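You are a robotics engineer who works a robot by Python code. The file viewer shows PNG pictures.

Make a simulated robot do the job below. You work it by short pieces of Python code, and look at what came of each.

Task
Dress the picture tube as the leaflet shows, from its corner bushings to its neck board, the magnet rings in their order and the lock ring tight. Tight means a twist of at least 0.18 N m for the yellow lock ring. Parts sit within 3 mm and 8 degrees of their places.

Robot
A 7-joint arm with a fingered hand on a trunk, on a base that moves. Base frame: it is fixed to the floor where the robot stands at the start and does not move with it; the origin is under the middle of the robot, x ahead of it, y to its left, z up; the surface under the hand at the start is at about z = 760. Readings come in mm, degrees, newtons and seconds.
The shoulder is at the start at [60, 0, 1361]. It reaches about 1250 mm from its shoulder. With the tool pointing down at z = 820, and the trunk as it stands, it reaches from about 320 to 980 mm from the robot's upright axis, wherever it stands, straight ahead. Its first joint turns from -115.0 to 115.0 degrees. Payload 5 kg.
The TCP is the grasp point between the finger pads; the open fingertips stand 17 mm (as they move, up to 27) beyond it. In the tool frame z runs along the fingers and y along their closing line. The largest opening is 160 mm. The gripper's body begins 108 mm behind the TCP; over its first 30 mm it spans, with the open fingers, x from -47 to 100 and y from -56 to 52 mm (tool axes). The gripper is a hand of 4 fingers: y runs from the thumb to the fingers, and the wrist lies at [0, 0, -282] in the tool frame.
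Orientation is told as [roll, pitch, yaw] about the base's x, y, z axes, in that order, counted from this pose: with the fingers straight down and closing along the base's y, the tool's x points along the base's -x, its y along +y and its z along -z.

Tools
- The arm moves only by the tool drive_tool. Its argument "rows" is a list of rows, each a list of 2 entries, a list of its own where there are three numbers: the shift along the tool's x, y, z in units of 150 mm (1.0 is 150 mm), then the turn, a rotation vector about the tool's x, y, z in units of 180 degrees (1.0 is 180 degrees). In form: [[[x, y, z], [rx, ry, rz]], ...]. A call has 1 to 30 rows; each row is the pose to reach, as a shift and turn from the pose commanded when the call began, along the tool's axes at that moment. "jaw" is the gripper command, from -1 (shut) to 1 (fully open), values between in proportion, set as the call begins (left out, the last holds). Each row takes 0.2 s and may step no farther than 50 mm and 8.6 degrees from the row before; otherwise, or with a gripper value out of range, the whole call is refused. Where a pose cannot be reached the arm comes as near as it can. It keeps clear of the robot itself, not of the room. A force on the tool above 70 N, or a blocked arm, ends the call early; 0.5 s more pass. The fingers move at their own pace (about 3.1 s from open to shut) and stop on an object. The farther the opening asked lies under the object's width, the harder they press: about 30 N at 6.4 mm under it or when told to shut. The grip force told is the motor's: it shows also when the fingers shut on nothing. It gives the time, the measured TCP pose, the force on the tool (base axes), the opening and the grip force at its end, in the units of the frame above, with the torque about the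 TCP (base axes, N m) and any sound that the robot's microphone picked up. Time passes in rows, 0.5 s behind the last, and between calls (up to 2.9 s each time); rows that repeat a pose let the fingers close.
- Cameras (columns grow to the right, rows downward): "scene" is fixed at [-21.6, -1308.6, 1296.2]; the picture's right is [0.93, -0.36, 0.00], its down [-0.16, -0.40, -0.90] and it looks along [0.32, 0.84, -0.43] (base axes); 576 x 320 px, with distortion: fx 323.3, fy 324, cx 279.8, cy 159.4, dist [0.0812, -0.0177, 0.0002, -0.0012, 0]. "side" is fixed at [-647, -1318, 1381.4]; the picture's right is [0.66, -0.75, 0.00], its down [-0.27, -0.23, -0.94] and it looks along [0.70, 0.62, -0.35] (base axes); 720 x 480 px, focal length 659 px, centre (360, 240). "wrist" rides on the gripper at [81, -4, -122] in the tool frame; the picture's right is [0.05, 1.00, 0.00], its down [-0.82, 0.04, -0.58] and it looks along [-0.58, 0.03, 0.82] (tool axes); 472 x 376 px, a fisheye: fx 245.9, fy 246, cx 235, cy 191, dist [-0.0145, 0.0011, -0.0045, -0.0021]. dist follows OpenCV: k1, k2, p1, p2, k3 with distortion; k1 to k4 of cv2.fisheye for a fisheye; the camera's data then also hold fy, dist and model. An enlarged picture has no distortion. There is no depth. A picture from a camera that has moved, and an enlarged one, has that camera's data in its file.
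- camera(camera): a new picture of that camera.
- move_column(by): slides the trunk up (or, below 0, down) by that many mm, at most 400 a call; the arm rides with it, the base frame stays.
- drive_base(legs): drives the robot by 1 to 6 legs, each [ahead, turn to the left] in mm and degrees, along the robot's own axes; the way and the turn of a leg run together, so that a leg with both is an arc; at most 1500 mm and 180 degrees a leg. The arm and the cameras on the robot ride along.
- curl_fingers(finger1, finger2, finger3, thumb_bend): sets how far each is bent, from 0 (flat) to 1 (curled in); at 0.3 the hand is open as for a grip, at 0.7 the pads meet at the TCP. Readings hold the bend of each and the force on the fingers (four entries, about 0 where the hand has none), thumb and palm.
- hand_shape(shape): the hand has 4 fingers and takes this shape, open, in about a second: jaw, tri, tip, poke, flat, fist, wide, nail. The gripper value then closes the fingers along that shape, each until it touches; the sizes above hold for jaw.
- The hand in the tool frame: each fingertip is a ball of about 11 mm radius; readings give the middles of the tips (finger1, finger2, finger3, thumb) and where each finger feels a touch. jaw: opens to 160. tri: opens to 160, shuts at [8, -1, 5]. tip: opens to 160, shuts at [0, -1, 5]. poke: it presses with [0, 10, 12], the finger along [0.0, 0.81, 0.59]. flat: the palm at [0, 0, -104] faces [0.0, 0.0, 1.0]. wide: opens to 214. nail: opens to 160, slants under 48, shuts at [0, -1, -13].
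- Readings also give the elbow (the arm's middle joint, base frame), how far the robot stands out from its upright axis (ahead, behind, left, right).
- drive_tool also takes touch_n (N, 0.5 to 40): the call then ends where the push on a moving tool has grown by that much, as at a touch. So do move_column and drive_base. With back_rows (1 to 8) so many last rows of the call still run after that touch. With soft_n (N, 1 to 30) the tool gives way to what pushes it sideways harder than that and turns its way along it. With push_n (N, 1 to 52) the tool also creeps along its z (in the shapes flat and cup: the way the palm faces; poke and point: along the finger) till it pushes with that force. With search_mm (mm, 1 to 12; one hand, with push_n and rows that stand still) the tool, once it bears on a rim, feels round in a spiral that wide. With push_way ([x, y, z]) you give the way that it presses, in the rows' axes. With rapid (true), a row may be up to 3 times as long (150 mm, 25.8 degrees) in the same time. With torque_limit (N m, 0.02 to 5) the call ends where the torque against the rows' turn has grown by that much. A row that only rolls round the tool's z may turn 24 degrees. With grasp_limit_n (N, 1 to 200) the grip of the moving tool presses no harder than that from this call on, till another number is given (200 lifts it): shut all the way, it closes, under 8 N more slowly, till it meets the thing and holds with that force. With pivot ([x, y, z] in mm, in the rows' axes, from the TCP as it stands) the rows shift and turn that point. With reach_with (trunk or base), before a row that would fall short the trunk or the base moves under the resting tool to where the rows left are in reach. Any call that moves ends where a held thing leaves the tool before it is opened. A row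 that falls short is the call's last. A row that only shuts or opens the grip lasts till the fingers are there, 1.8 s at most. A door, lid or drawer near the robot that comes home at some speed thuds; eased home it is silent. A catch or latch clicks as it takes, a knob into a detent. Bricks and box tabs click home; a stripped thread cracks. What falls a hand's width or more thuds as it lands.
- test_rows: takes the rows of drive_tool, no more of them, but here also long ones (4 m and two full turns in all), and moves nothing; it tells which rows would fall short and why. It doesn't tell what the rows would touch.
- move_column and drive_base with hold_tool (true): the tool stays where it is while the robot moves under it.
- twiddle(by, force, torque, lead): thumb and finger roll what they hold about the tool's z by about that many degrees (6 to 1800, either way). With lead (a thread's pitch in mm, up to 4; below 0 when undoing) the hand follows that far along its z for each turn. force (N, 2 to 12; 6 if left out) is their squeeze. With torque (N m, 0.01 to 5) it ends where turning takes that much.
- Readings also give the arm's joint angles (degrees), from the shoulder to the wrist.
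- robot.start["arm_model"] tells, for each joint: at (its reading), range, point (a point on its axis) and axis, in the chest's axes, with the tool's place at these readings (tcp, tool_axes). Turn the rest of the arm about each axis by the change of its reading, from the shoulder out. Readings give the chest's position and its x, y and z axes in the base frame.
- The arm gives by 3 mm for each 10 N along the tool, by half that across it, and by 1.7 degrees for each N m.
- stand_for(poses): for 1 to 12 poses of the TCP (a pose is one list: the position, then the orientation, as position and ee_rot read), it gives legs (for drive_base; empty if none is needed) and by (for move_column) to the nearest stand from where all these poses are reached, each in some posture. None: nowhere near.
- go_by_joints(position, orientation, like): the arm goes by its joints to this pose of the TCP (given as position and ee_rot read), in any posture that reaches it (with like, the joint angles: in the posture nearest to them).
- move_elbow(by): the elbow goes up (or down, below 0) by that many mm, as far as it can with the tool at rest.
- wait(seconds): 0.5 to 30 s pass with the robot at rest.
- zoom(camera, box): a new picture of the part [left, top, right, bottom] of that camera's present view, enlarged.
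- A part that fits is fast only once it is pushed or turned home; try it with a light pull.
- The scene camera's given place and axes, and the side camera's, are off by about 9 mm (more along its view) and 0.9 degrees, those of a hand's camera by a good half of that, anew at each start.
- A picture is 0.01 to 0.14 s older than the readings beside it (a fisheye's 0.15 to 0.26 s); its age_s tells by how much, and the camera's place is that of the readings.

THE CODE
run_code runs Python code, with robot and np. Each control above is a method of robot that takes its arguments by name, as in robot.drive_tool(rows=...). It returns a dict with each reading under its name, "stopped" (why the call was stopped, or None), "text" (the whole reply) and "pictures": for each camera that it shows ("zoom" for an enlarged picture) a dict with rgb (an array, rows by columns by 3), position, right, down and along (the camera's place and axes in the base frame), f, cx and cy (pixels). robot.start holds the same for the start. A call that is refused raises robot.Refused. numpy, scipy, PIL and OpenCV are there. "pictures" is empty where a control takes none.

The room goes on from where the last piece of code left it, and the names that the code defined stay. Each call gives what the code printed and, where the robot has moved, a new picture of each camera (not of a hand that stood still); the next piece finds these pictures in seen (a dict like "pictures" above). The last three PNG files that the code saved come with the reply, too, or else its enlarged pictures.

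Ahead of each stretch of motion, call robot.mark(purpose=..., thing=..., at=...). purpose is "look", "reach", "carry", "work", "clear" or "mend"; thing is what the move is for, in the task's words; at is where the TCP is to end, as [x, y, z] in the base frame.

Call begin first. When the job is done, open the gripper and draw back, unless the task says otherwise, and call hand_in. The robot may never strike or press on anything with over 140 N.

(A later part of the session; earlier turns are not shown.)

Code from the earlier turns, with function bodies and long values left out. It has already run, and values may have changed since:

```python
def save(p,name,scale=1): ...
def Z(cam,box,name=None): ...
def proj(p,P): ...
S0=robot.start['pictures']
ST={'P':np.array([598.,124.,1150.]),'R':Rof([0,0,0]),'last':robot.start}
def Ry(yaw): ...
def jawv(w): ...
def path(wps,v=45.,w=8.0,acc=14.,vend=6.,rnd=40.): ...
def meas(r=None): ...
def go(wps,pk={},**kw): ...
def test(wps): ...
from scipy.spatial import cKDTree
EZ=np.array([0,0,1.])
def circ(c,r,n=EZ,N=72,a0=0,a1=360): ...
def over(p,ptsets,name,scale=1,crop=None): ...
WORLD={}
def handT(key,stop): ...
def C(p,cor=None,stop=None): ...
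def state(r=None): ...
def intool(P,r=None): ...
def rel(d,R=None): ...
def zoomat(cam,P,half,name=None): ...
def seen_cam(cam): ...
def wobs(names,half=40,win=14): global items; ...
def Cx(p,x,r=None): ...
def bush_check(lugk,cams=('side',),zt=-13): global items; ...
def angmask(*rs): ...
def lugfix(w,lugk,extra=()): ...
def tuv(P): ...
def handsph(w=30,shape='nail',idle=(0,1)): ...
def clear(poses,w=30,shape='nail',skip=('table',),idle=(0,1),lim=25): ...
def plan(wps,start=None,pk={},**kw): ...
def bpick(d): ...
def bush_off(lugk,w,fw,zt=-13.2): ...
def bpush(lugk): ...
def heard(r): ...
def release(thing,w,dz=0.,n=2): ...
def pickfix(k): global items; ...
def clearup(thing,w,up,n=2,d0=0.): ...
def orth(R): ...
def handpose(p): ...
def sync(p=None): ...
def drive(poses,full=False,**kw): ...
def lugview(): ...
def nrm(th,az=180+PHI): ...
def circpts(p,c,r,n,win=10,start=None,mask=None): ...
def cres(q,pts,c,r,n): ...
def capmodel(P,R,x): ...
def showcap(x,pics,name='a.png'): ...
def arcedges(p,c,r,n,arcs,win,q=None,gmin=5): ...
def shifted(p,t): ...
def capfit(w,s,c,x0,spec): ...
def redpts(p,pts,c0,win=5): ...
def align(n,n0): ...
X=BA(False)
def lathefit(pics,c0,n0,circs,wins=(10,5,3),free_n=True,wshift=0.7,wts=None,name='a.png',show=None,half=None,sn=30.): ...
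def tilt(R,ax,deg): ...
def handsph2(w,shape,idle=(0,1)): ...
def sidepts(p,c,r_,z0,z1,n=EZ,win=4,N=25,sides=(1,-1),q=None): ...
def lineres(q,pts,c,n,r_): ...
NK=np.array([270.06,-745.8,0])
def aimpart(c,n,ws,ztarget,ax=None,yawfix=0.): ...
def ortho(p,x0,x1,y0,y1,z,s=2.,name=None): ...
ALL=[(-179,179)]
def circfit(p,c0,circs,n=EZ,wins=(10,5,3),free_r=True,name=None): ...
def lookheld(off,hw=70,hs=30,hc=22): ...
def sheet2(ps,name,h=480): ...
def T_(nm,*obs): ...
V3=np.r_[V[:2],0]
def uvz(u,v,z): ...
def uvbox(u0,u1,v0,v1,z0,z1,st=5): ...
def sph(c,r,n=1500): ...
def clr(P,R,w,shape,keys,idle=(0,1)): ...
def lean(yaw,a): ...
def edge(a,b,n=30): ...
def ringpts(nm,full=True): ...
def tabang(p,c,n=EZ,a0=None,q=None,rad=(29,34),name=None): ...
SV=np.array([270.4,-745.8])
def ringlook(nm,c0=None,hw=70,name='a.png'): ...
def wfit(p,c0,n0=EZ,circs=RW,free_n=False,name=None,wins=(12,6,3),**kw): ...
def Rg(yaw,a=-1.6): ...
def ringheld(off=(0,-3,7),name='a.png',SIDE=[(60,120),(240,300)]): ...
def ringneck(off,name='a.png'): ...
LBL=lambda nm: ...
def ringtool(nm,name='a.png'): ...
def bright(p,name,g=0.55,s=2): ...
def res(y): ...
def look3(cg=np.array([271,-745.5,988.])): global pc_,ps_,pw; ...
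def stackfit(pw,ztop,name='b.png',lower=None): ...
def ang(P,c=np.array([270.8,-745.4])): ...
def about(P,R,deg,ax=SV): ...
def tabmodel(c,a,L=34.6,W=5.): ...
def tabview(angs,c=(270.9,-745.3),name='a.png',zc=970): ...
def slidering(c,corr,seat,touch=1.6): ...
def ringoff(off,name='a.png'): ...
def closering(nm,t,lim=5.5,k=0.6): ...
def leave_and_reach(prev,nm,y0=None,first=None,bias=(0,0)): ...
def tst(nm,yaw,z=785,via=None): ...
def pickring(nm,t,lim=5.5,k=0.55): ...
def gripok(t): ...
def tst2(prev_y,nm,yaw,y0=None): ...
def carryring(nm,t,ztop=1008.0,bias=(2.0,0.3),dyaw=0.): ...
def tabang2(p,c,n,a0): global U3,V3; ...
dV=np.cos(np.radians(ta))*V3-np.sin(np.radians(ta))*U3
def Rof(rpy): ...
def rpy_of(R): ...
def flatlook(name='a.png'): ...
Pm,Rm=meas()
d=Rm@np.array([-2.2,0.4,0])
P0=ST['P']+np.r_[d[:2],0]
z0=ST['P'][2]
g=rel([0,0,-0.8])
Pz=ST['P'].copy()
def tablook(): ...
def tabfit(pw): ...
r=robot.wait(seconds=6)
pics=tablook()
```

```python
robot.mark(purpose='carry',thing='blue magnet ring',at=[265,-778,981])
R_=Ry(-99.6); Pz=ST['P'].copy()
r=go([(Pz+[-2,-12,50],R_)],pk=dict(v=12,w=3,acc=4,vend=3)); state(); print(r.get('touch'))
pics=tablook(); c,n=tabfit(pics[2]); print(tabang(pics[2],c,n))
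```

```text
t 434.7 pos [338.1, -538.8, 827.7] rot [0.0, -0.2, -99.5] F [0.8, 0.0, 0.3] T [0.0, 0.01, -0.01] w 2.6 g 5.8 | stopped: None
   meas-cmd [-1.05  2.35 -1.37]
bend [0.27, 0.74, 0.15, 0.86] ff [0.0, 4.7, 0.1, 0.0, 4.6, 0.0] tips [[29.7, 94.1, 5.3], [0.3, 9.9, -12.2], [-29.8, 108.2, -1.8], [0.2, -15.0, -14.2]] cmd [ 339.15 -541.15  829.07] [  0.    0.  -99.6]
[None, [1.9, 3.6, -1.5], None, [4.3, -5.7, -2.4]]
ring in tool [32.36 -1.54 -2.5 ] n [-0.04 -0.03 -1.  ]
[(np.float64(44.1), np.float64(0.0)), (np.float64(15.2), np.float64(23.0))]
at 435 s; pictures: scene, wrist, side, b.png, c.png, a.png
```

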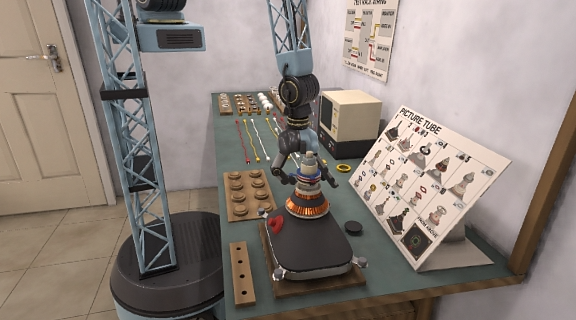

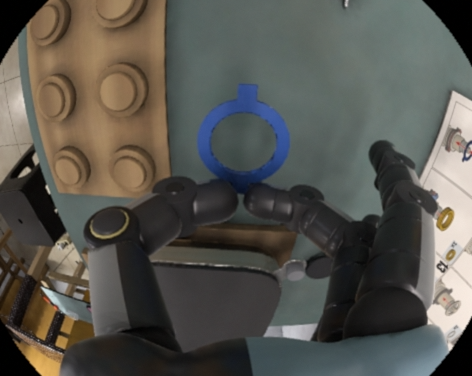

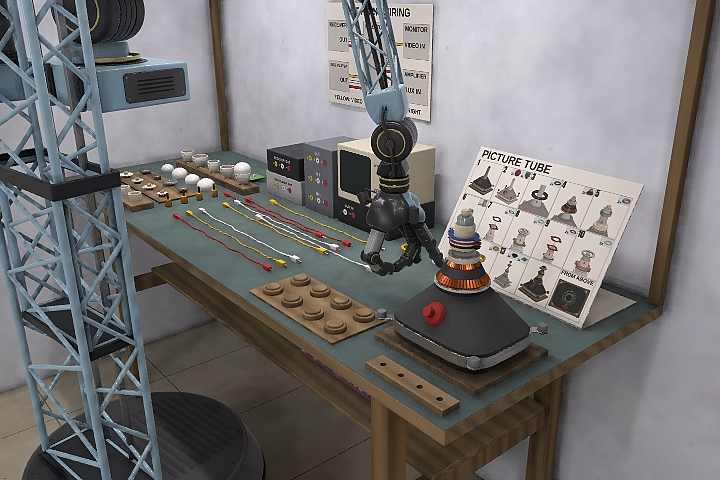

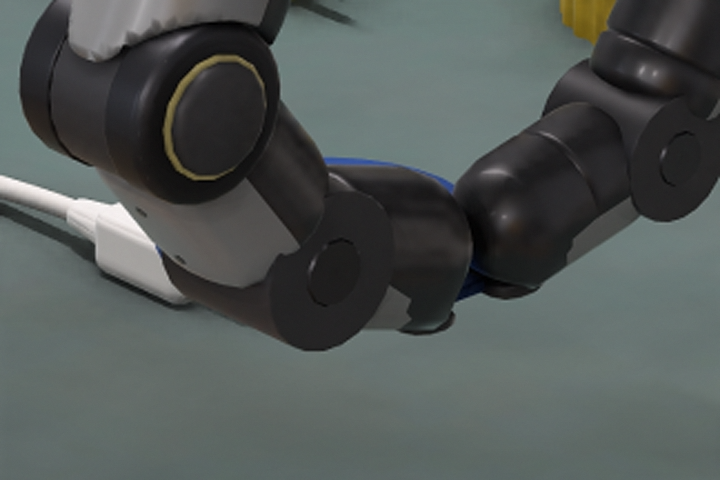

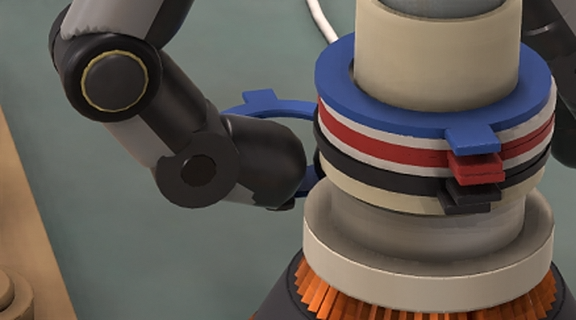

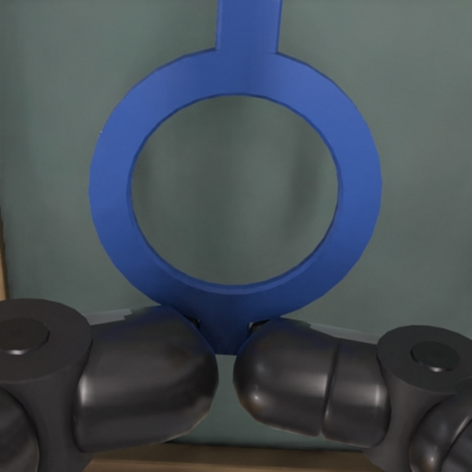

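```python
off=np.array([32.4,-1.55,-2.8]); R_=ST['R']; Pz=ST['P'].copy()
Pn=np.r_[SV+[1.0,-1.5],1022]-R_@off
wps=[(np.r_[Pz[:2]+[0,-10],930],R_),(np.r_[310,-640,1056],R_),(np.r_[Pn[:2],1062],R_),(Pn+[0,0,0.8],R_)]
ps=plan(wps,pk=dict(v=26,w=5,acc=6,rnd=30,vend=3),shape='nail',w=3,lim=30,skip=('table','ringboard'))+[(Pn,R_)]
dense=path(wps,v=8,acc=10,rnd=30); Tn=cKDTree(np.vstack([WORLD[k] for k in ('neck','sleeve','yoke','funnel')]))
pre=[(p,R) for p,R in dense if np.linalg.norm((p-Pn)[:2])>1]
a=min(Tn.query(np.vstack([circ(p+R@off,r_,N=24) for r_ in (18.5,26,36)]))[0].min() for p,R in pre); print(a); assert a>10
print(test(ps).split('\n')[0])
r=drive(ps); state(); print(r.get('touch'))
def taboff(name='a.png'):
    cg,pics=lookheld(off,hw=70,hs=24,hc=22); Pm,Rm=meas()
    circs=[(2,26.05,0,[(150,240),(300,390)]),(2,18.55,0,ALL),(0,18.55,0,ALL),(0,26.05,0,[(170,370)]),(0,26.05,-2.4,[(100,180)]),(1,18.55,0,ALL),(1,26.05,0,[(160,380)])]
    c,n,ws=lathefit(pics,cg,EZ,circs,wins=(12,7,4,2),name=name,show=[(26.05,0),(18.55,0)],half=45,sn=3)
    print('ring',c,n.round(3),'ws',ws,'tool',intool(c-ws),'off',c[:2]-SV,tabang(pics[2],c-ws,n)); return c,n,ws,pics
c,n,ws,pics=taboff()
```

```text
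21 rows {'neck': (15.8, 67, [0.0, -14.0, -14.0]), 'sleeve': (24.9, 67, [0.0, -14.0, -14.0])}
30.80377151866303
every row is in reach
t 439.2 pos [264.1, -776.2, 1017.8] rot [0.0, 0.0, -99.5] F [-0.3, 0.4, -0.7] T [0.01, -0.02, -0.01] w 2.6 g 6.2 | stopped: None
   meas-cmd [-3.42  3.3  -1.4 ]
bend [0.27, 0.74, 0.15, 0.86] ff [0.0, 4.7, 0.1, 0.1, 4.7, 0.0] tips [[29.7, 94.1, 5.3], [0.3, 9.9, -12.2], [-29.8, 108.2, -1.8], [0.2, -15.0, -14.2]] cmd [ 267.52 -779.5  1019.2 ] [  0.    0.  -99.6]
[None, [2.0, 3.7, -2.0], None, [2.5, -5.8, -1.4]]
ring [ 267.51 -745.84 1022.85] [-0.02 -0.01  1.  ] ws [-1.45 -1.19  1.67] tool [32.68 -1.41 -2.87] off [-2.89 -0.04] [(np.float64(26.3), np.float64(0.0)), (np.float64(17.0), np.float64(23.5))]
at 439 s; pictures: scene, wrist, side, a.png
```

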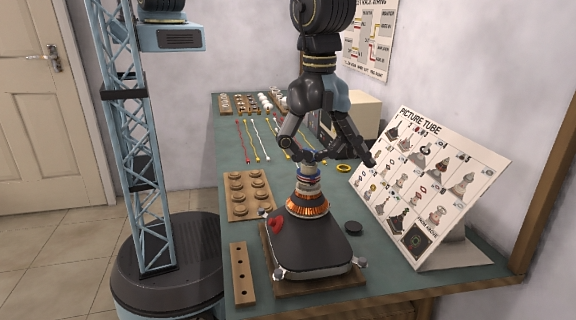

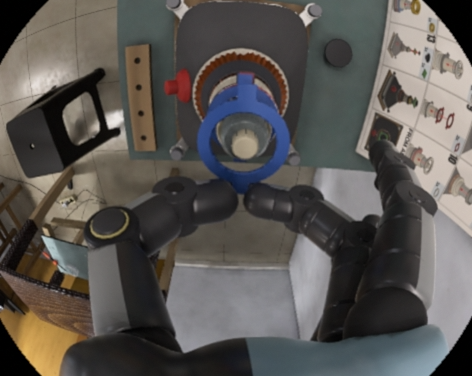

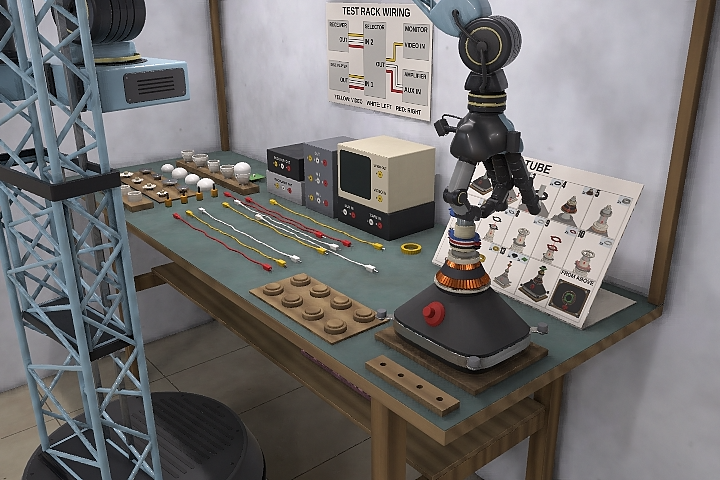

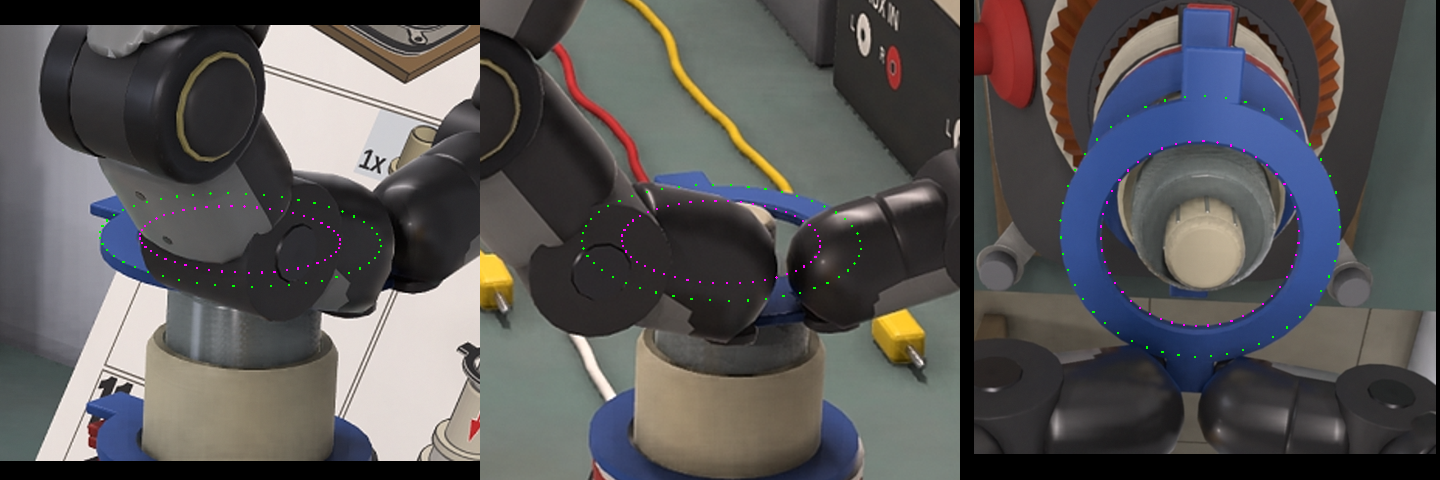

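```python
def wristoff(name='a.png',ztop=1022):
    sync(); Pm,Rm=meas(); cr=Pm+Rm@off; pw=zoomat('wrist',cr-[0,0,6],62)
    cr,_=wfit(pw,cr,-Rm[:,2],circs=[(0,26.05,0,[(150,240),(300,390)]),(0,18.55,0,ALL)],wins=(8,4,2))
    out=[]
    for dz in (-1.5,0,1.5):
        c0=np.r_[NK[:2],1002.3+dz]; cs,rr=circfit(pw,c0,[(7.5,1026.2-1002.3,[(-10,190)]),(14.3,1013.3-1002.3,[(-20,60),(120,200)])],wins=(14,8,4,2),free_r=False); out.append(cs)
        print(dz,'ring-axis (tool)',(Rm.T@np.r_[(cr-cs)[:2]-(SV-NK[:2]),0])[:2],'base',(cr-cs)[:2]-(SV-NK[:2]))
    cs=out[1]; over(pw,[circ(cs+EZ*23.9,7.5),circ(cs+EZ*11,14.3),circ(cr,18.55),circ(cs+[0.3,0,0],17.9),circ(cs+[0.6,0.4,-21.2],26)],name,1.7); print('ring',cr,intool(cr)); return cr,out,pw
cr,out,pw=wristoff()
# hand height from the fixed cameras: the fingers' tips against the neck
print([ (cam,proj(C(S0[cam]),cr).round(1)) for cam in ('side','scene')])
```

```text
-1.5 ring-axis (tool) [ 0.38 -1.16] base [-1.08  0.57]
0 ring-axis (tool) [-0.44 -1.03] base [-1.09 -0.27]
1.5 ring-axis (tool) [-1.29 -0.94] base [-1.14 -1.11]
ring [ 268.99 -744.73 1021.01] [32.62 -1.37 -2.7 ]
[('side', array([[464.8, 213.2]])), ('scene', array([[308.7, 154.5]]))]
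at 439 s; pictures: a.png
```

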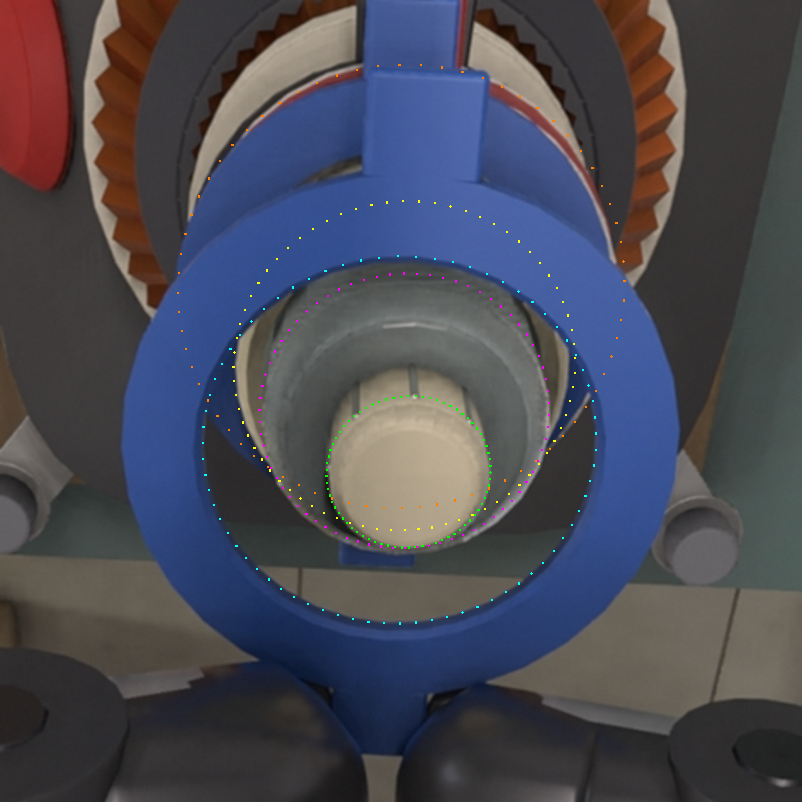

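```python
P1=ST['P']+[0.8,0,-15.3]
r=drive([(ST['P']*0.7+P1*0.3,ST['R']),(ST['P']*0.3+P1*0.7,ST['R']),(P1+[0,0,1.5],ST['R']),(P1+[0,0,0.3],ST['R']),(P1,ST['R'])]); state()
c,n,ws,pics=taboff('b.png'); cr,out,pw=wristoff()
```

```text
t 440.2 pos [266.4, -778.1, 1001.8] rot [0.0, 0.0, -99.5] F [-0.1, 0.6, -0.4] T [0.01, 0.0, 0.01] w 2.6 g 5.9 | stopped: None
   meas-cmd [-1.92  1.4  -2.1 ]
bend [0.27, 0.74, 0.15, 0.86] ff [0.0, 4.7, 0.1, 0.0, 4.7, 0.1] tips [[29.7, 94.1, 5.3], [0.3, 9.9, -12.2], [-29.8, 108.2, -1.8], [0.2, -15.0, -14.2]] cmd [ 268.32 -779.5  1003.9 ] [  0.    0.  -99.6]
ring [ 271.39 -745.98 1006.05] [-0.01 -0.01  1.  ] ws [ 1.17 -0.14  0.67] tool [32.95 -1.28 -3.57] off [ 0.99 -0.18] [(np.float64(47.0), np.float64(0.0)), (np.float64(24.3), np.float64(23.0))]
-1.5 ring-axis (tool) [-0.06 -1.1 ] base [-1.1   0.13]
0 ring-axis (tool) [-0.94 -0.98] base [-1.13 -0.76]
1.5 ring-axis (tool) [-1.62 -0.87] base [-1.13 -1.45]
ring [ 270.19 -746.02 1005.01] [32.77 -1.28 -3.19]
at 440 s; pictures: scene, wrist, side, b.png, a.png
```

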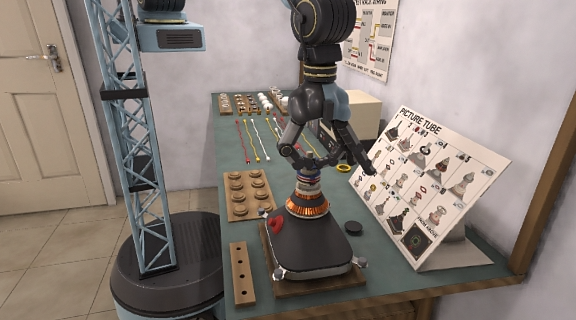

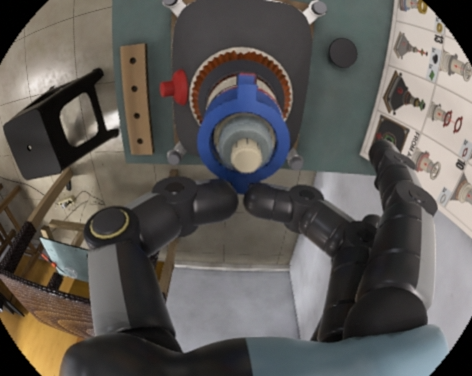

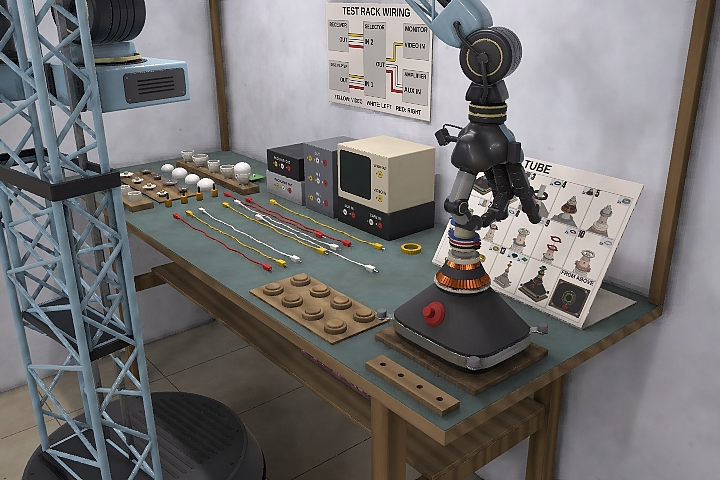

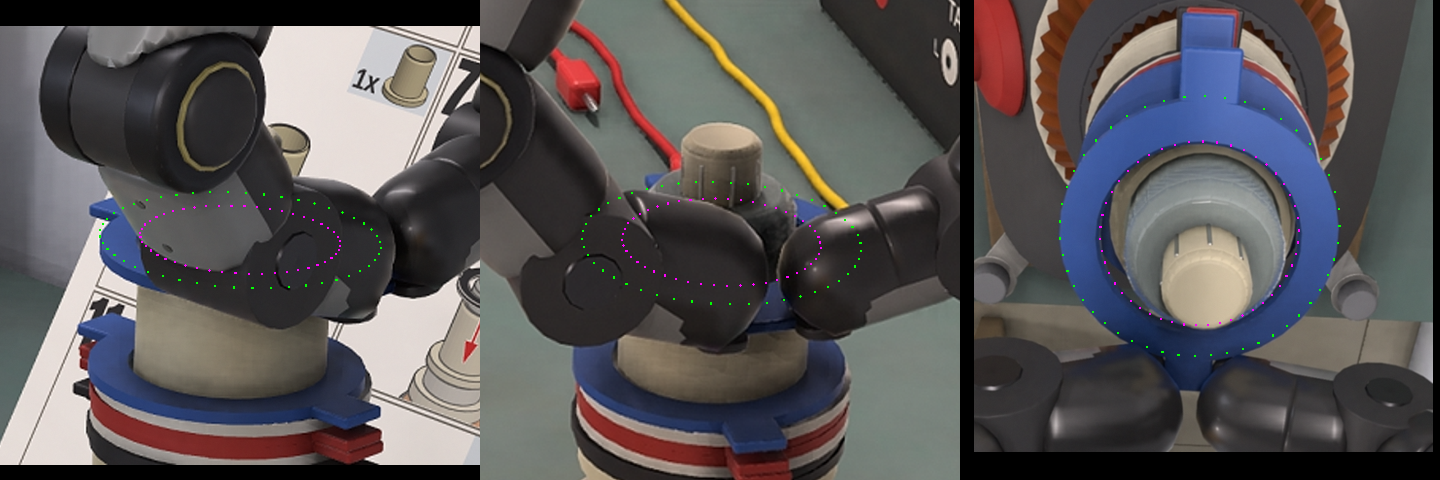

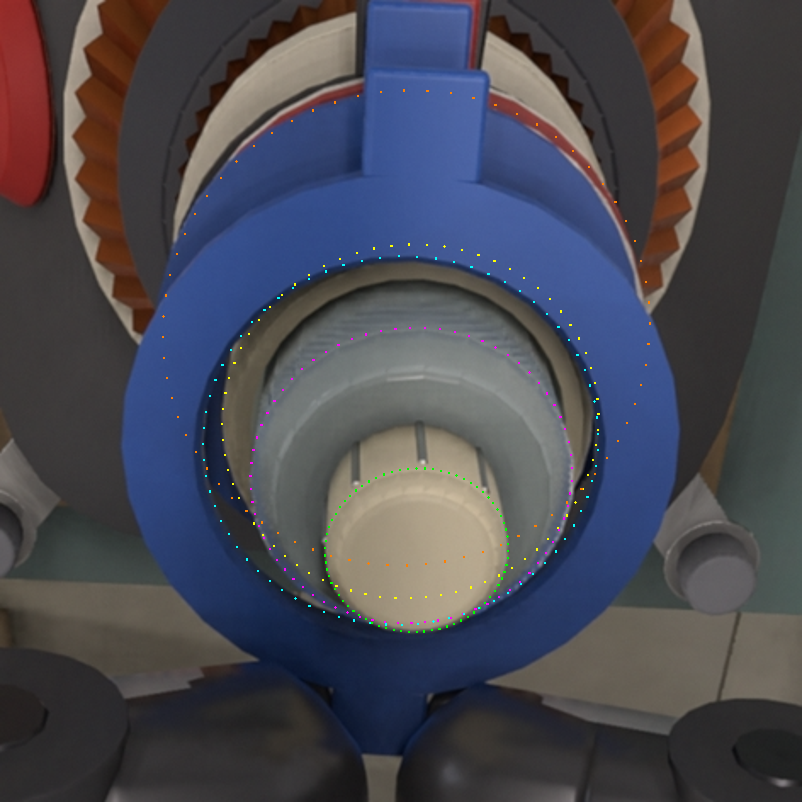

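```python
import inspect
robot.mark(purpose='carry',thing='second blue magnet ring',at=[267.3,-778,981])
r=slidering(np.r_[0,0,1005.7],[0.7,0.2],983.7,touch=1.6)
look3()
```

```text
t 442.6 pos [267.2, -776.7, 985.9] rot [0.0, 0.0, -99.5] F [-1.0, -2.4, -0.4] T [-0.01, 0.0, 0.05] w 2.2 g 6.5 | stopped: stopped in row 10: the force on the tool changed by as much as was asked; the commanded pose now lies on the row's line, as far along as the tool got
   meas-cmd [-2.03  2.47 -0.  ]
bend [0.27, 0.74, 0.15, 0.86] ff [0.1, 4.7, 0.0, 0.1, 6.5, 0.0] tips [[29.7, 94.1, 5.3], [0.3, 9.9, -12.2], [-29.8, 108.2, -1.8], [0.2, -15.0, -14.2]] cmd [ 269.23 -779.17  985.9 ] [  0.    0.  -99.6]
[None, [0.8, 3.3, -2.0], None, [5.2, -6.0, -1.4]]
at 443 s; pictures: scene, wrist, side, a.png
```

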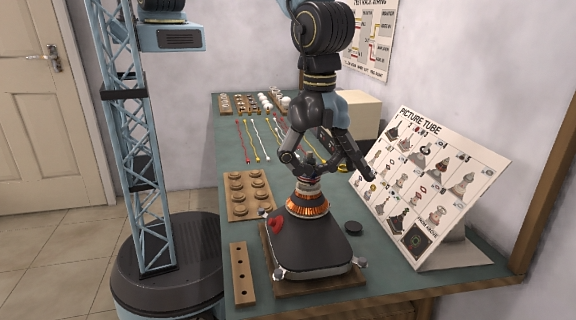

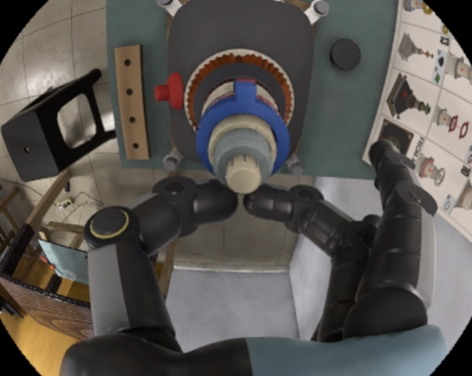

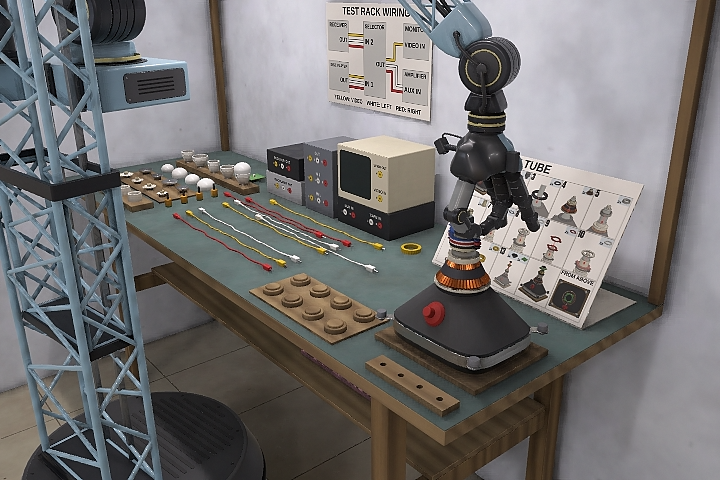

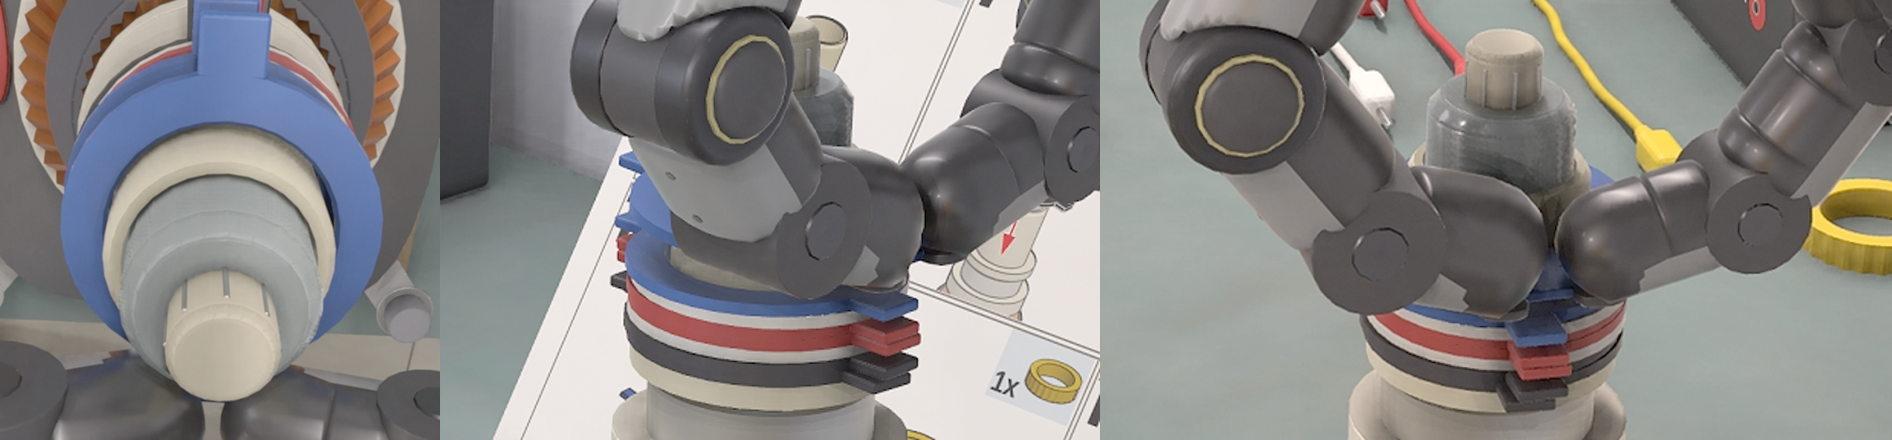

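```python
a=zoomat('side',[271,-745.5,988],17); b=zoomat('scene',[271,-745.5,988],14)
Pm,Rm=meas(); cg=Pm+Rm@np.array(off); print(cg)
ims=[]
for p in (a,b):
    q=dict(p); q['rgb']=(255*(p['rgb']/255.)**0.65).astype(np.uint8)
    E=[tabmodel(np.r_[270.6,-745.5,981.2],0),tabmodel(np.r_[270.6,-745.5,988.7],0),tabmodel(np.r_[270.6,-745.5,995],0)]
    im=np.array(over(q,E,None,1.3 if p is a else 1.95)); W=im.shape[1]; ims.append({'rgb':im[:,W//2-450:W//2+450]})
sheet2(ims,'a.png',624)
```

```text
[ 271.82 -743.89  990.53]
at 443 s; pictures: a.png
```

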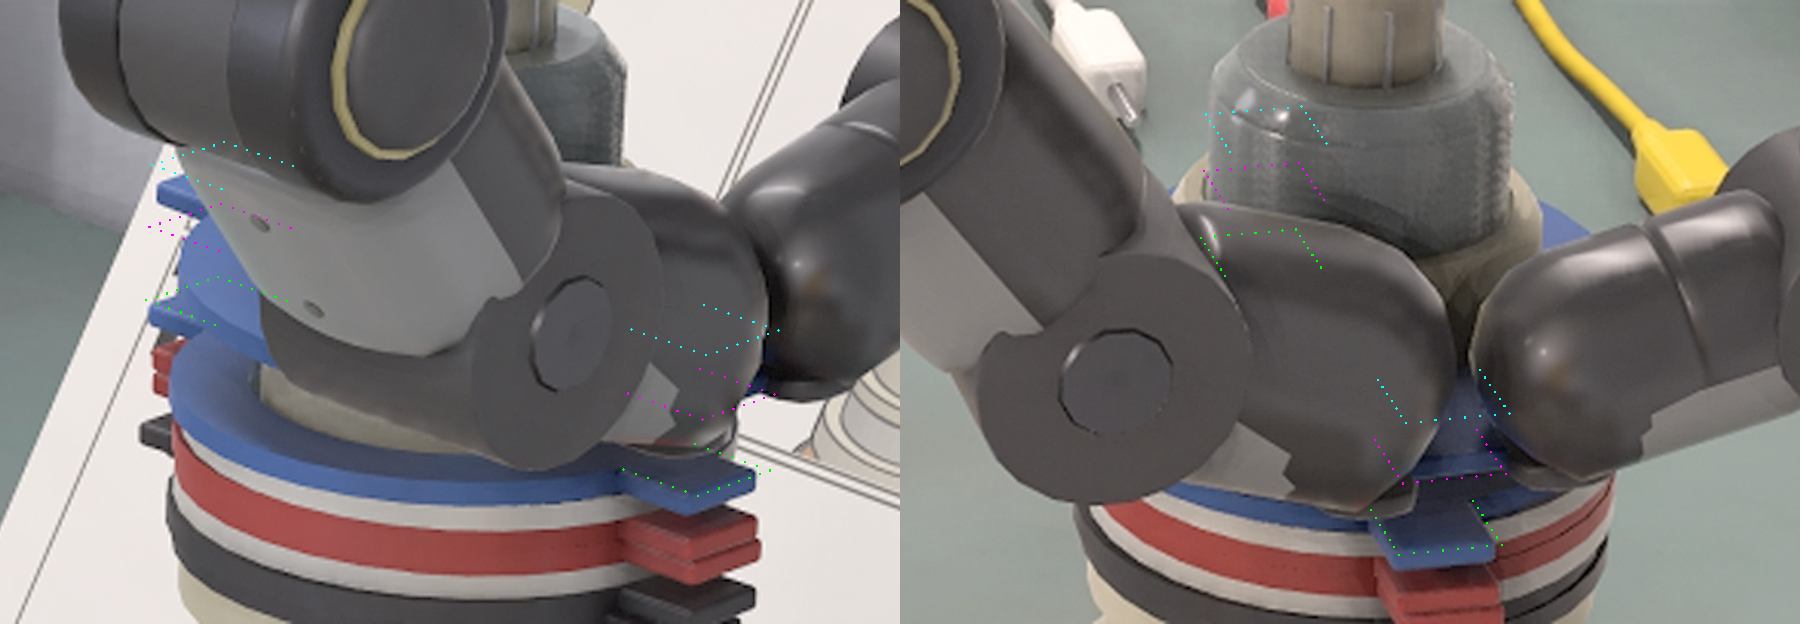

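```python
P1=ST['P']-0.9*V3; R1=ST['R']
r=drive([(P1+[0,0,-d_],R1) for d_ in (0.8,2.2,3.8,5.0)],touch_n=3.5); state(); print(r.get('touch'))
a=zoomat('side',[271,-745.5,985],17); b=zoomat('scene',[271,-745.5,985],14)
sheet2([{'rgb':(255*(p['rgb']/255.)**0.65).astype(np.uint8)} for p in (a,b)],'a.png',500)
```

```text
t 443.9 pos [268.8, -778.1, 982.8] rot [0.0, 0.0, -99.5] F [-0.1, 0.3, -0.2] T [0.04, 0.04, -0.02] w 1.7 g 5.9 | stopped: None
   meas-cmd [-0.28  1.96  1.9 ]
bend [0.23, 0.74, 0.16, 0.86] ff [0.0, 3.9, 0.0, 0.0, 4.8, 0.0] tips [[30.5, 99.3, 1.2], [-0.3, 10.9, -11.3], [-30.1, 107.6, -2.3], [0.2, -15.0, -14.2]] cmd [ 269.08 -780.06  980.9 ] [  0.    0.  -99.6]
[None, [0.4, 2.8, -1.7], None, [4.2, -6.7, -2.4]]
at 444 s; pictures: scene, wrist, side, a.png
```

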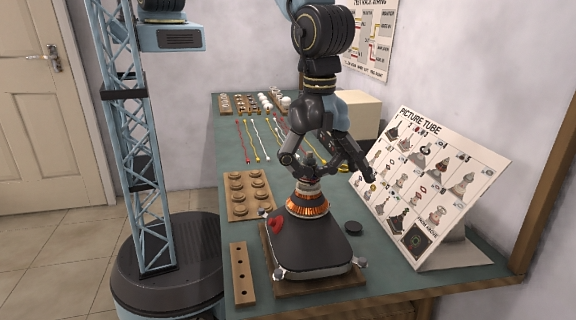

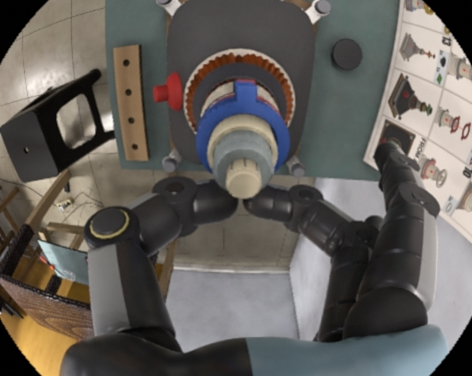

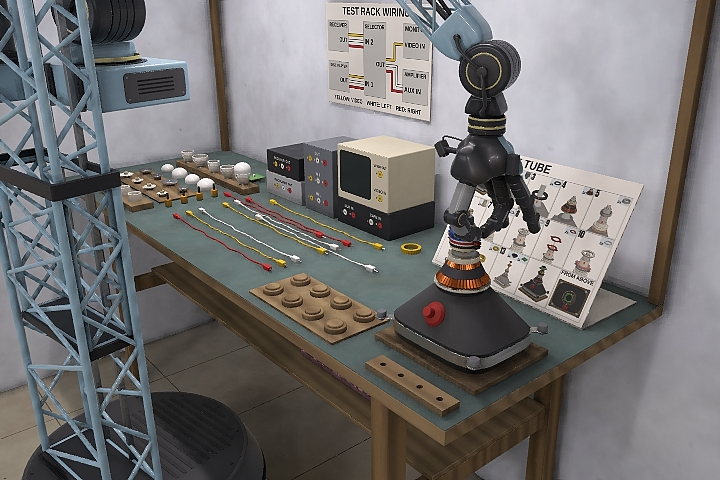

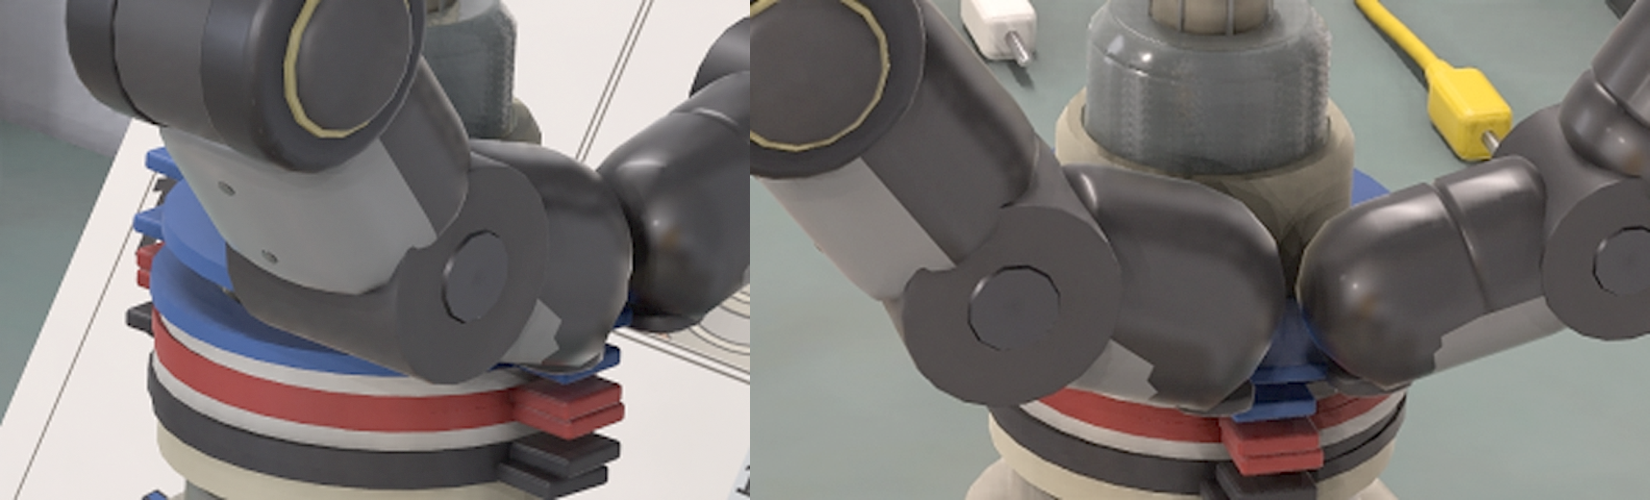

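```python
print({k:(len(v),v.min(0).round(),v.max(0).round()) for k,v in WORLD.items()})
Y=np.array(X['yellow']); print(tuv(Y))
a=zoomat('side',Y,60); b=zoomat('scene',Y,40)
sheet2([a,b],'a.png',520)
for yaw in range(-180,180,15):
    print(yaw,clr(np.r_[Y[:2],761],Ry(yaw),56,'nail',[k for k in WORLD if k not in('table',) and np.linalg.norm(WORLD[k][:,:2]-Y[:2],axis=1).min()<220]))
```

```text
{'funnel': (9336, array([ 175., -862.,  782.]), array([ 367., -629.,  887.])), 'neck': (2712, array([ 242., -774.,  887.]), array([ 300., -716., 1029.])), 'leaflet': (10656, array([ 481., -922.,  763.]), array([ 704., -480., 1027.])), 'table': (21480, array([   80., -1037.,   759.]), array([977., 599., 760.])), 'plate': (7204, array([ 152., -885.,  760.]), array([ 390., -606.,  774.])), 'lug--': (468, array([ 151., -853.,  809.]), array([ 175., -829.,  821.])), 'lug-+': (468, array([ 188., -631.,  809.]), array([ 212., -607.,  821.])), 'lug+-': (468, array([ 330., -884.,  809.]), array([ 354., -860.,  821.])), 'lug++': (468, array([ 368., -661.,  809.]), array([ 392., -637.,  821.])), 'blackcap': (504, array([ 406., -734.,  761.]), array([ 452., -688.,  776.])), 'holder': (1468, array([  72., -848.,  760.]), array([ 141., -664.,  773.])), 'ringboard': (4320, array([ 139., -570.,  764.]), array([ 298., -287.,  781.])), 'box': (9700, array([ 611., -335.,  760.]), array([ 813., -110.,  987.])), 'wall': (31504, array([  695., -1019.,   760.]), array([ 957.,  560., 1360.])), 'yellow': (456, array([ 569., -417.,  760.]), array([ 619., -367.,  773.])), 'yoke': (2352, array([ 221., -795.,  893.]), array([ 320., -696.,  959.])), 'plug': (328, array([ 424., -421.,  760.]), array([ 448., -361.,  772.])), 'stack': (8760, array([673.,  58., 760.]), array([854., 278., 904.])), 'selector': (7422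, array([647., -94., 760.]), array([829.,  80., 965.])), 'bulb': (1500, array([634., 317., 799.]), array([696., 379., 861.])), 'sockets': (6922, array([625., 295., 760.]), array([755., 705., 822.])), 'board': (1478, array([733., 382., 762.]), array([802., 450., 784.])), 'wall2': (13794, array([ 828., -230.,  760.]), array([ 996.,  757., 1400.])), 'clamp': (408, array([ 250., -768.,  947.]), array([ 293., -724.,  957.])), 'sleeve': (1152, array([ 246., -771.,  960.]), array([ 296., -720., 1002.])), 'r_redA': (696, array([ 179., -335.,  764.]), array([ 223., -291.,  782.])), 'r_blueA': (696, array([ 250., -347.,  764.]), array([ 294., -303.,  782.])), 'r_whiteA': (696, array([ 167., -408.,  764.]), array([ 211., -364.,  782.])), 'r_blackA': (696, array([ 238., -420.,  764.]), array([ 282., -376.,  782.])), 'r_blackB': (696, array([ 154., -482.,  764.]), array([ 198., -438.,  782.])), 'r_redB': (696, array([ 226., -493.,  764.]), array([ 270., -449.,  782.])), 'r_blueB': (696, array([ 143., -554.,  764.]), array([ 187., -510.,  780.])), 'r_whiteB': (696, array([ 214., -566.,  764.]), array([ 258., -522.,  782.])), 'redplug': (310, array([ 268., -220.,  760.]), array([ 288., -182.,  772.])), 'stackrings': (612, array([ 237., -779.,  964.]), array([ 305., -711.,  982.]))}
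[261.28 401.51 772.23]
-180 {'leaflet': -10.4, 'box': 0.1, 'wall': 97.5, 'yellow': 3.0, 'plug': 119.8}
-165 {'leaflet': -10.9, 'box': 19.2, 'wall': 105.1, 'yellow': 3.0, 'plug': 117.1}
-150 {'leaflet': -1.8, 'box': 8.9, 'wall': 88.9, 'yellow': 3.0, 'plug': 100.7}
-135 {'leaflet': 17.4, 'box': -5.6, 'wall': 72.4, 'yellow': 3.0, 'plug': 86.4}
-120 {'leaflet': 34.4, 'box': -14.8, 'wall': 64.1, 'yellow': 3.0, 'plug': 75.9}
-105 {'leaflet': 46.4, 'box': -17.4, 'wall': 64.4, 'yellow': 3.0, 'plug': 70.7}
-90 {'leaflet': 47.3, 'box': 0.9, 'wall': 63.5, 'yellow': 3.0, 'plug': 70.7}
-75 {'leaflet': 43.5, 'box': -2.8, 'wall': 65.4, 'yellow': 3.0, 'plug': 75.0}
-60 {'leaflet': 45.0, 'box': -9.9, 'wall': 75.9, 'yellow': 3.0, 'plug': 82.8}
-45 {'leaflet': 31.6, 'box': -11.3, 'wall': 94.2, 'yellow': 3.0, 'plug': 94.6}
-30 {'leaflet': 20.1, 'box': -11.5, 'wall': 119.0, 'yellow': 3.0, 'plug': 108.9}
-15 {'leaflet': 6.8, 'box': -10.9, 'wall': 132.0, 'yellow': 3.0, 'plug': 112.1}
0 {'leaflet': 3.2, 'box': -11.1, 'wall': 132.4, 'yellow': 3.0, 'plug': 112.1}
15 {'leaflet': 10.7, 'box': -9.3, 'wall': 136.2, 'yellow': 3.0, 'plug': 89.0}
30 {'leaflet': 27.6, 'box': 8.6, 'wall': 134.8, 'yellow': 3.0, 'plug': 66.7}
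45 {'leaflet': 41.4, 'box': 24.8, 'wall': 121.9, 'yellow': 3.0, 'plug': 40.6}
60 {'leaflet': 41.4, 'box': 19.7, 'wall': 113.5, 'yellow': 3.0, 'plug': 13.6}
75 {'leaflet': 27.9, 'box': 16.8, 'wall': 109.7, 'yellow': 3.0, 'plug': 11.5}
90 {'leaflet': 10.0, 'box': 18.7, 'wall': 110.4, 'yellow': 3.0, 'plug': 11.5}
105 {'leaflet': 2.6, 'box': 25.0, 'wall': 115.2, 'yellow': 3.0, 'plug': 12.3}
120 {'leaflet': 13.8, 'box': 19.6, 'wall': 124.0, 'yellow': 3.0, 'plug': 21.8}
135 {'leaflet': -0.6, 'box': 6.8, 'wall': 109.5, 'yellow': 3.0, 'plug': 47.9}
150 {'leaflet': -10.3, 'box': -1.6, 'wall': 99.9, 'yellow': 3.0, 'plug': 74.9}
165 {'leaflet': -4.2, 'box': -5.4, 'wall': 95.8, 'yellow': 3.0, 'plug': 97.1}
at 444 s; pictures: a.png
```

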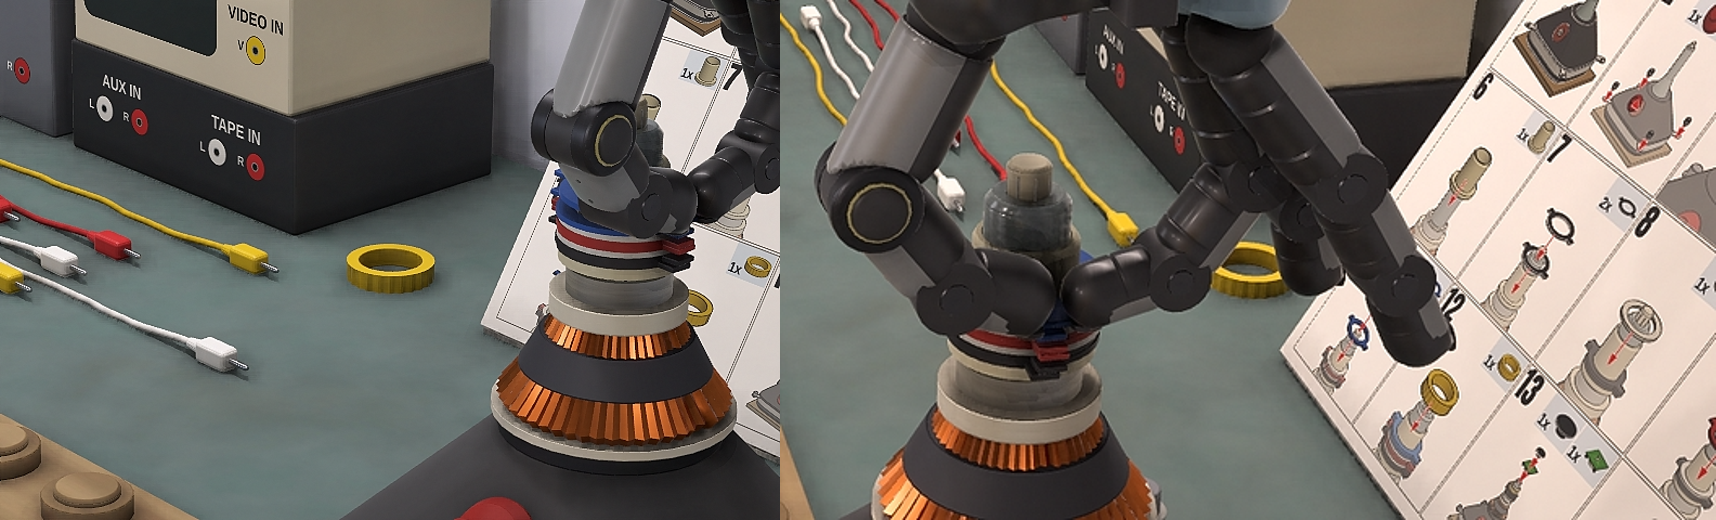

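```python
P1=ST['P'].copy(); R1=ST['R']
robot.mark(purpose='clear',thing='second blue magnet ring',at=(P1-8*V3+[0,0,62]).round().tolist())
ps=[(P1,R1),(P1+[0,0,0.5],R1),(P1-1.0*V3+[0,0,4],R1),(P1-3*V3+[0,0,14],R1),(P1-5*V3+[0,0,32],R1),(P1-7*V3+[0,0,52],R1),(P1-8*V3+[0,0,62],R1)]
r=drive(ps,jaw=jawv(16)); state()
a,b=tabview([(976.4,0),(981.2,0),(983.7,0)],zc=978)
```

```text
t 446.6 pos [266.3, -784.4, 1042.2] rot [0.0, 0.0, -99.5] F [-1.1, -0.2, 0.4] T [0.03, 0.01, 0.03] w 15.3 g 0.0 | stopped: None
   meas-cmd [-1.48  3.55 -0.7 ]
bend [0.02, 0.71, 0.02, 0.57] ff [0.0, 0.0, 0.0, 0.0, 0.1, 0.0] tips [[30.5, 123.7, -12.9], [-0.2, 17.7, -10.8], [-30.3, 124.3, -15.8], [0.4, -20.6, -13.6]] cmd [ 267.78 -787.95 1042.9 ] [  0.    0.  -99.6]
at 447 s; pictures: scene, wrist, side, a.png
```

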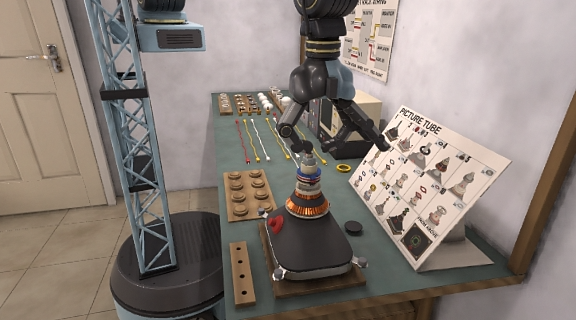

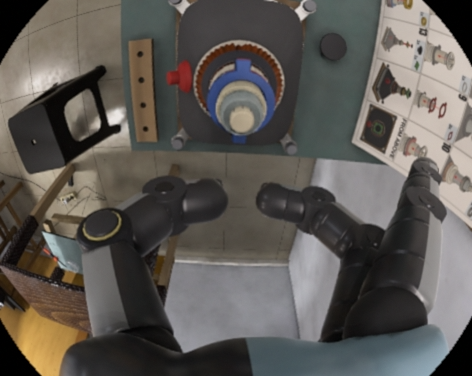

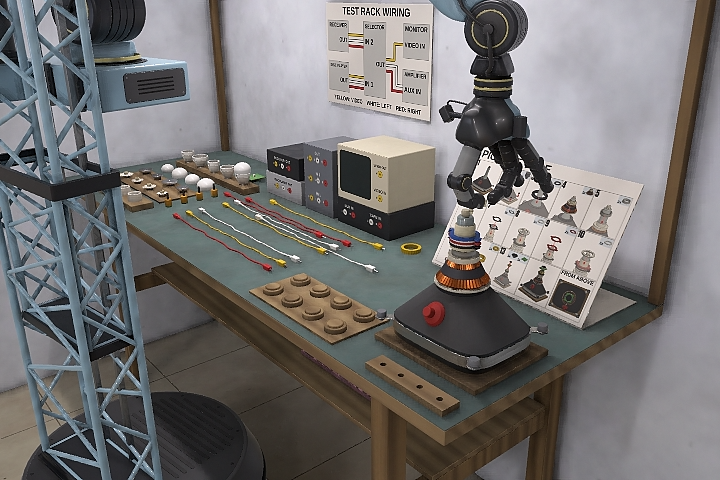

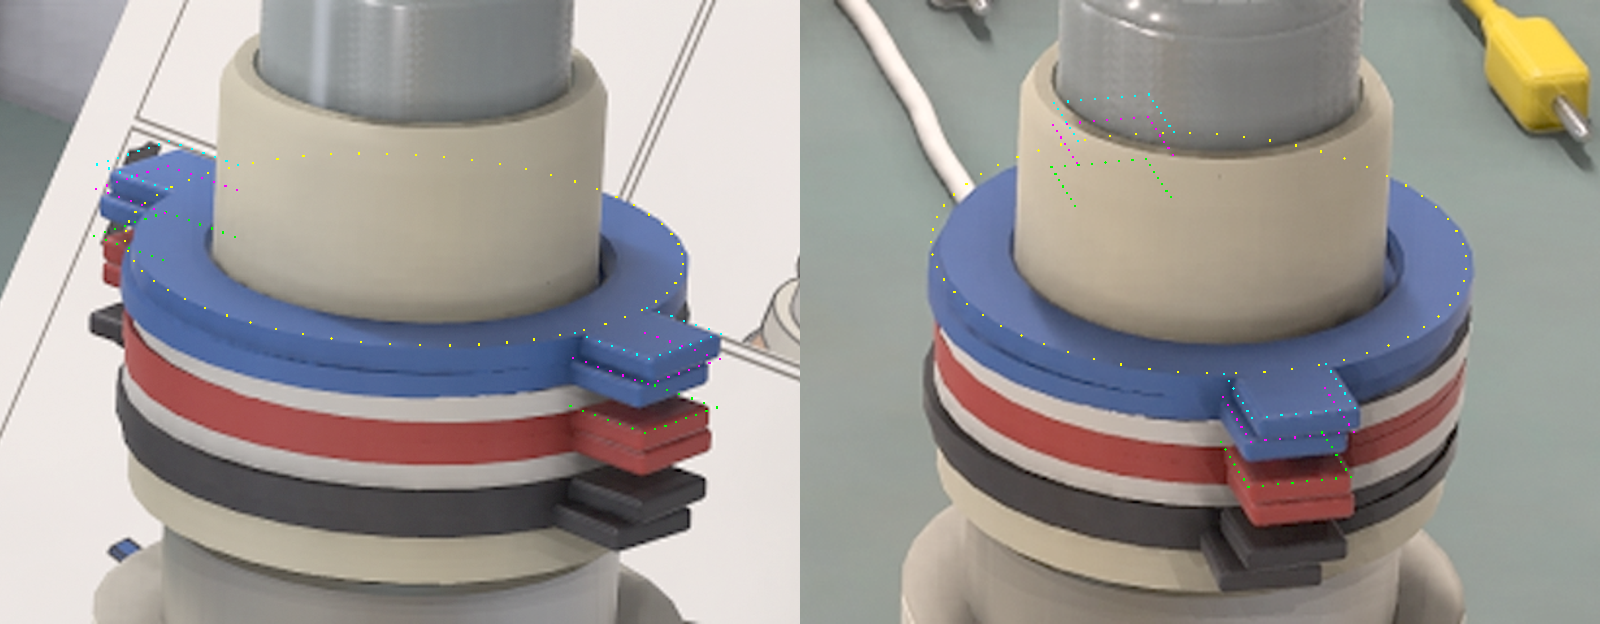

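```python
Y=np.array(X['yellow'])
a=Z('scene',[365,195,425,245]); b=Z('side',[490,235,600,320]); 
sheet2([a,b],'a.png',620)
ps_=zoomat('side',Y+[-50,0,0],50); pc_=zoomat('scene',Y+[-50,0,0],34)
i1=ortho(ps_,430,690,-500,-260,766,3.); i2=ortho(pc_,430,690,-500,-260,766,3.)
sheet2([{'rgb':np.array(i1)},{'rgb':np.array(i2)}],'b.png',720)
p1=zoomat('side',Y,16); p2=zoomat('scene',Y,11)
for p in (p1,p2): print(circfit(p,Y,[(24.5,0,[(0,360)]),(17.8,0,[(0,360)])],wins=(10,5,3)))
sheet2([{'rgb':np.array(over(p,[circ(Y,24.5),circ(Y,18),circ(Y-[0,0,11.7],24.5)],None,1.5))} for p in (p1,p2)],'c.png',480)
```

```text
(array([ 594.15, -392.06,  772.23]), [np.float64(24.5), np.float64(17.8)])
(array([ 594.15, -392.06,  772.23]), [np.float64(24.5), np.float64(17.8)])
at 447 s; pictures: b.png, c.png
```

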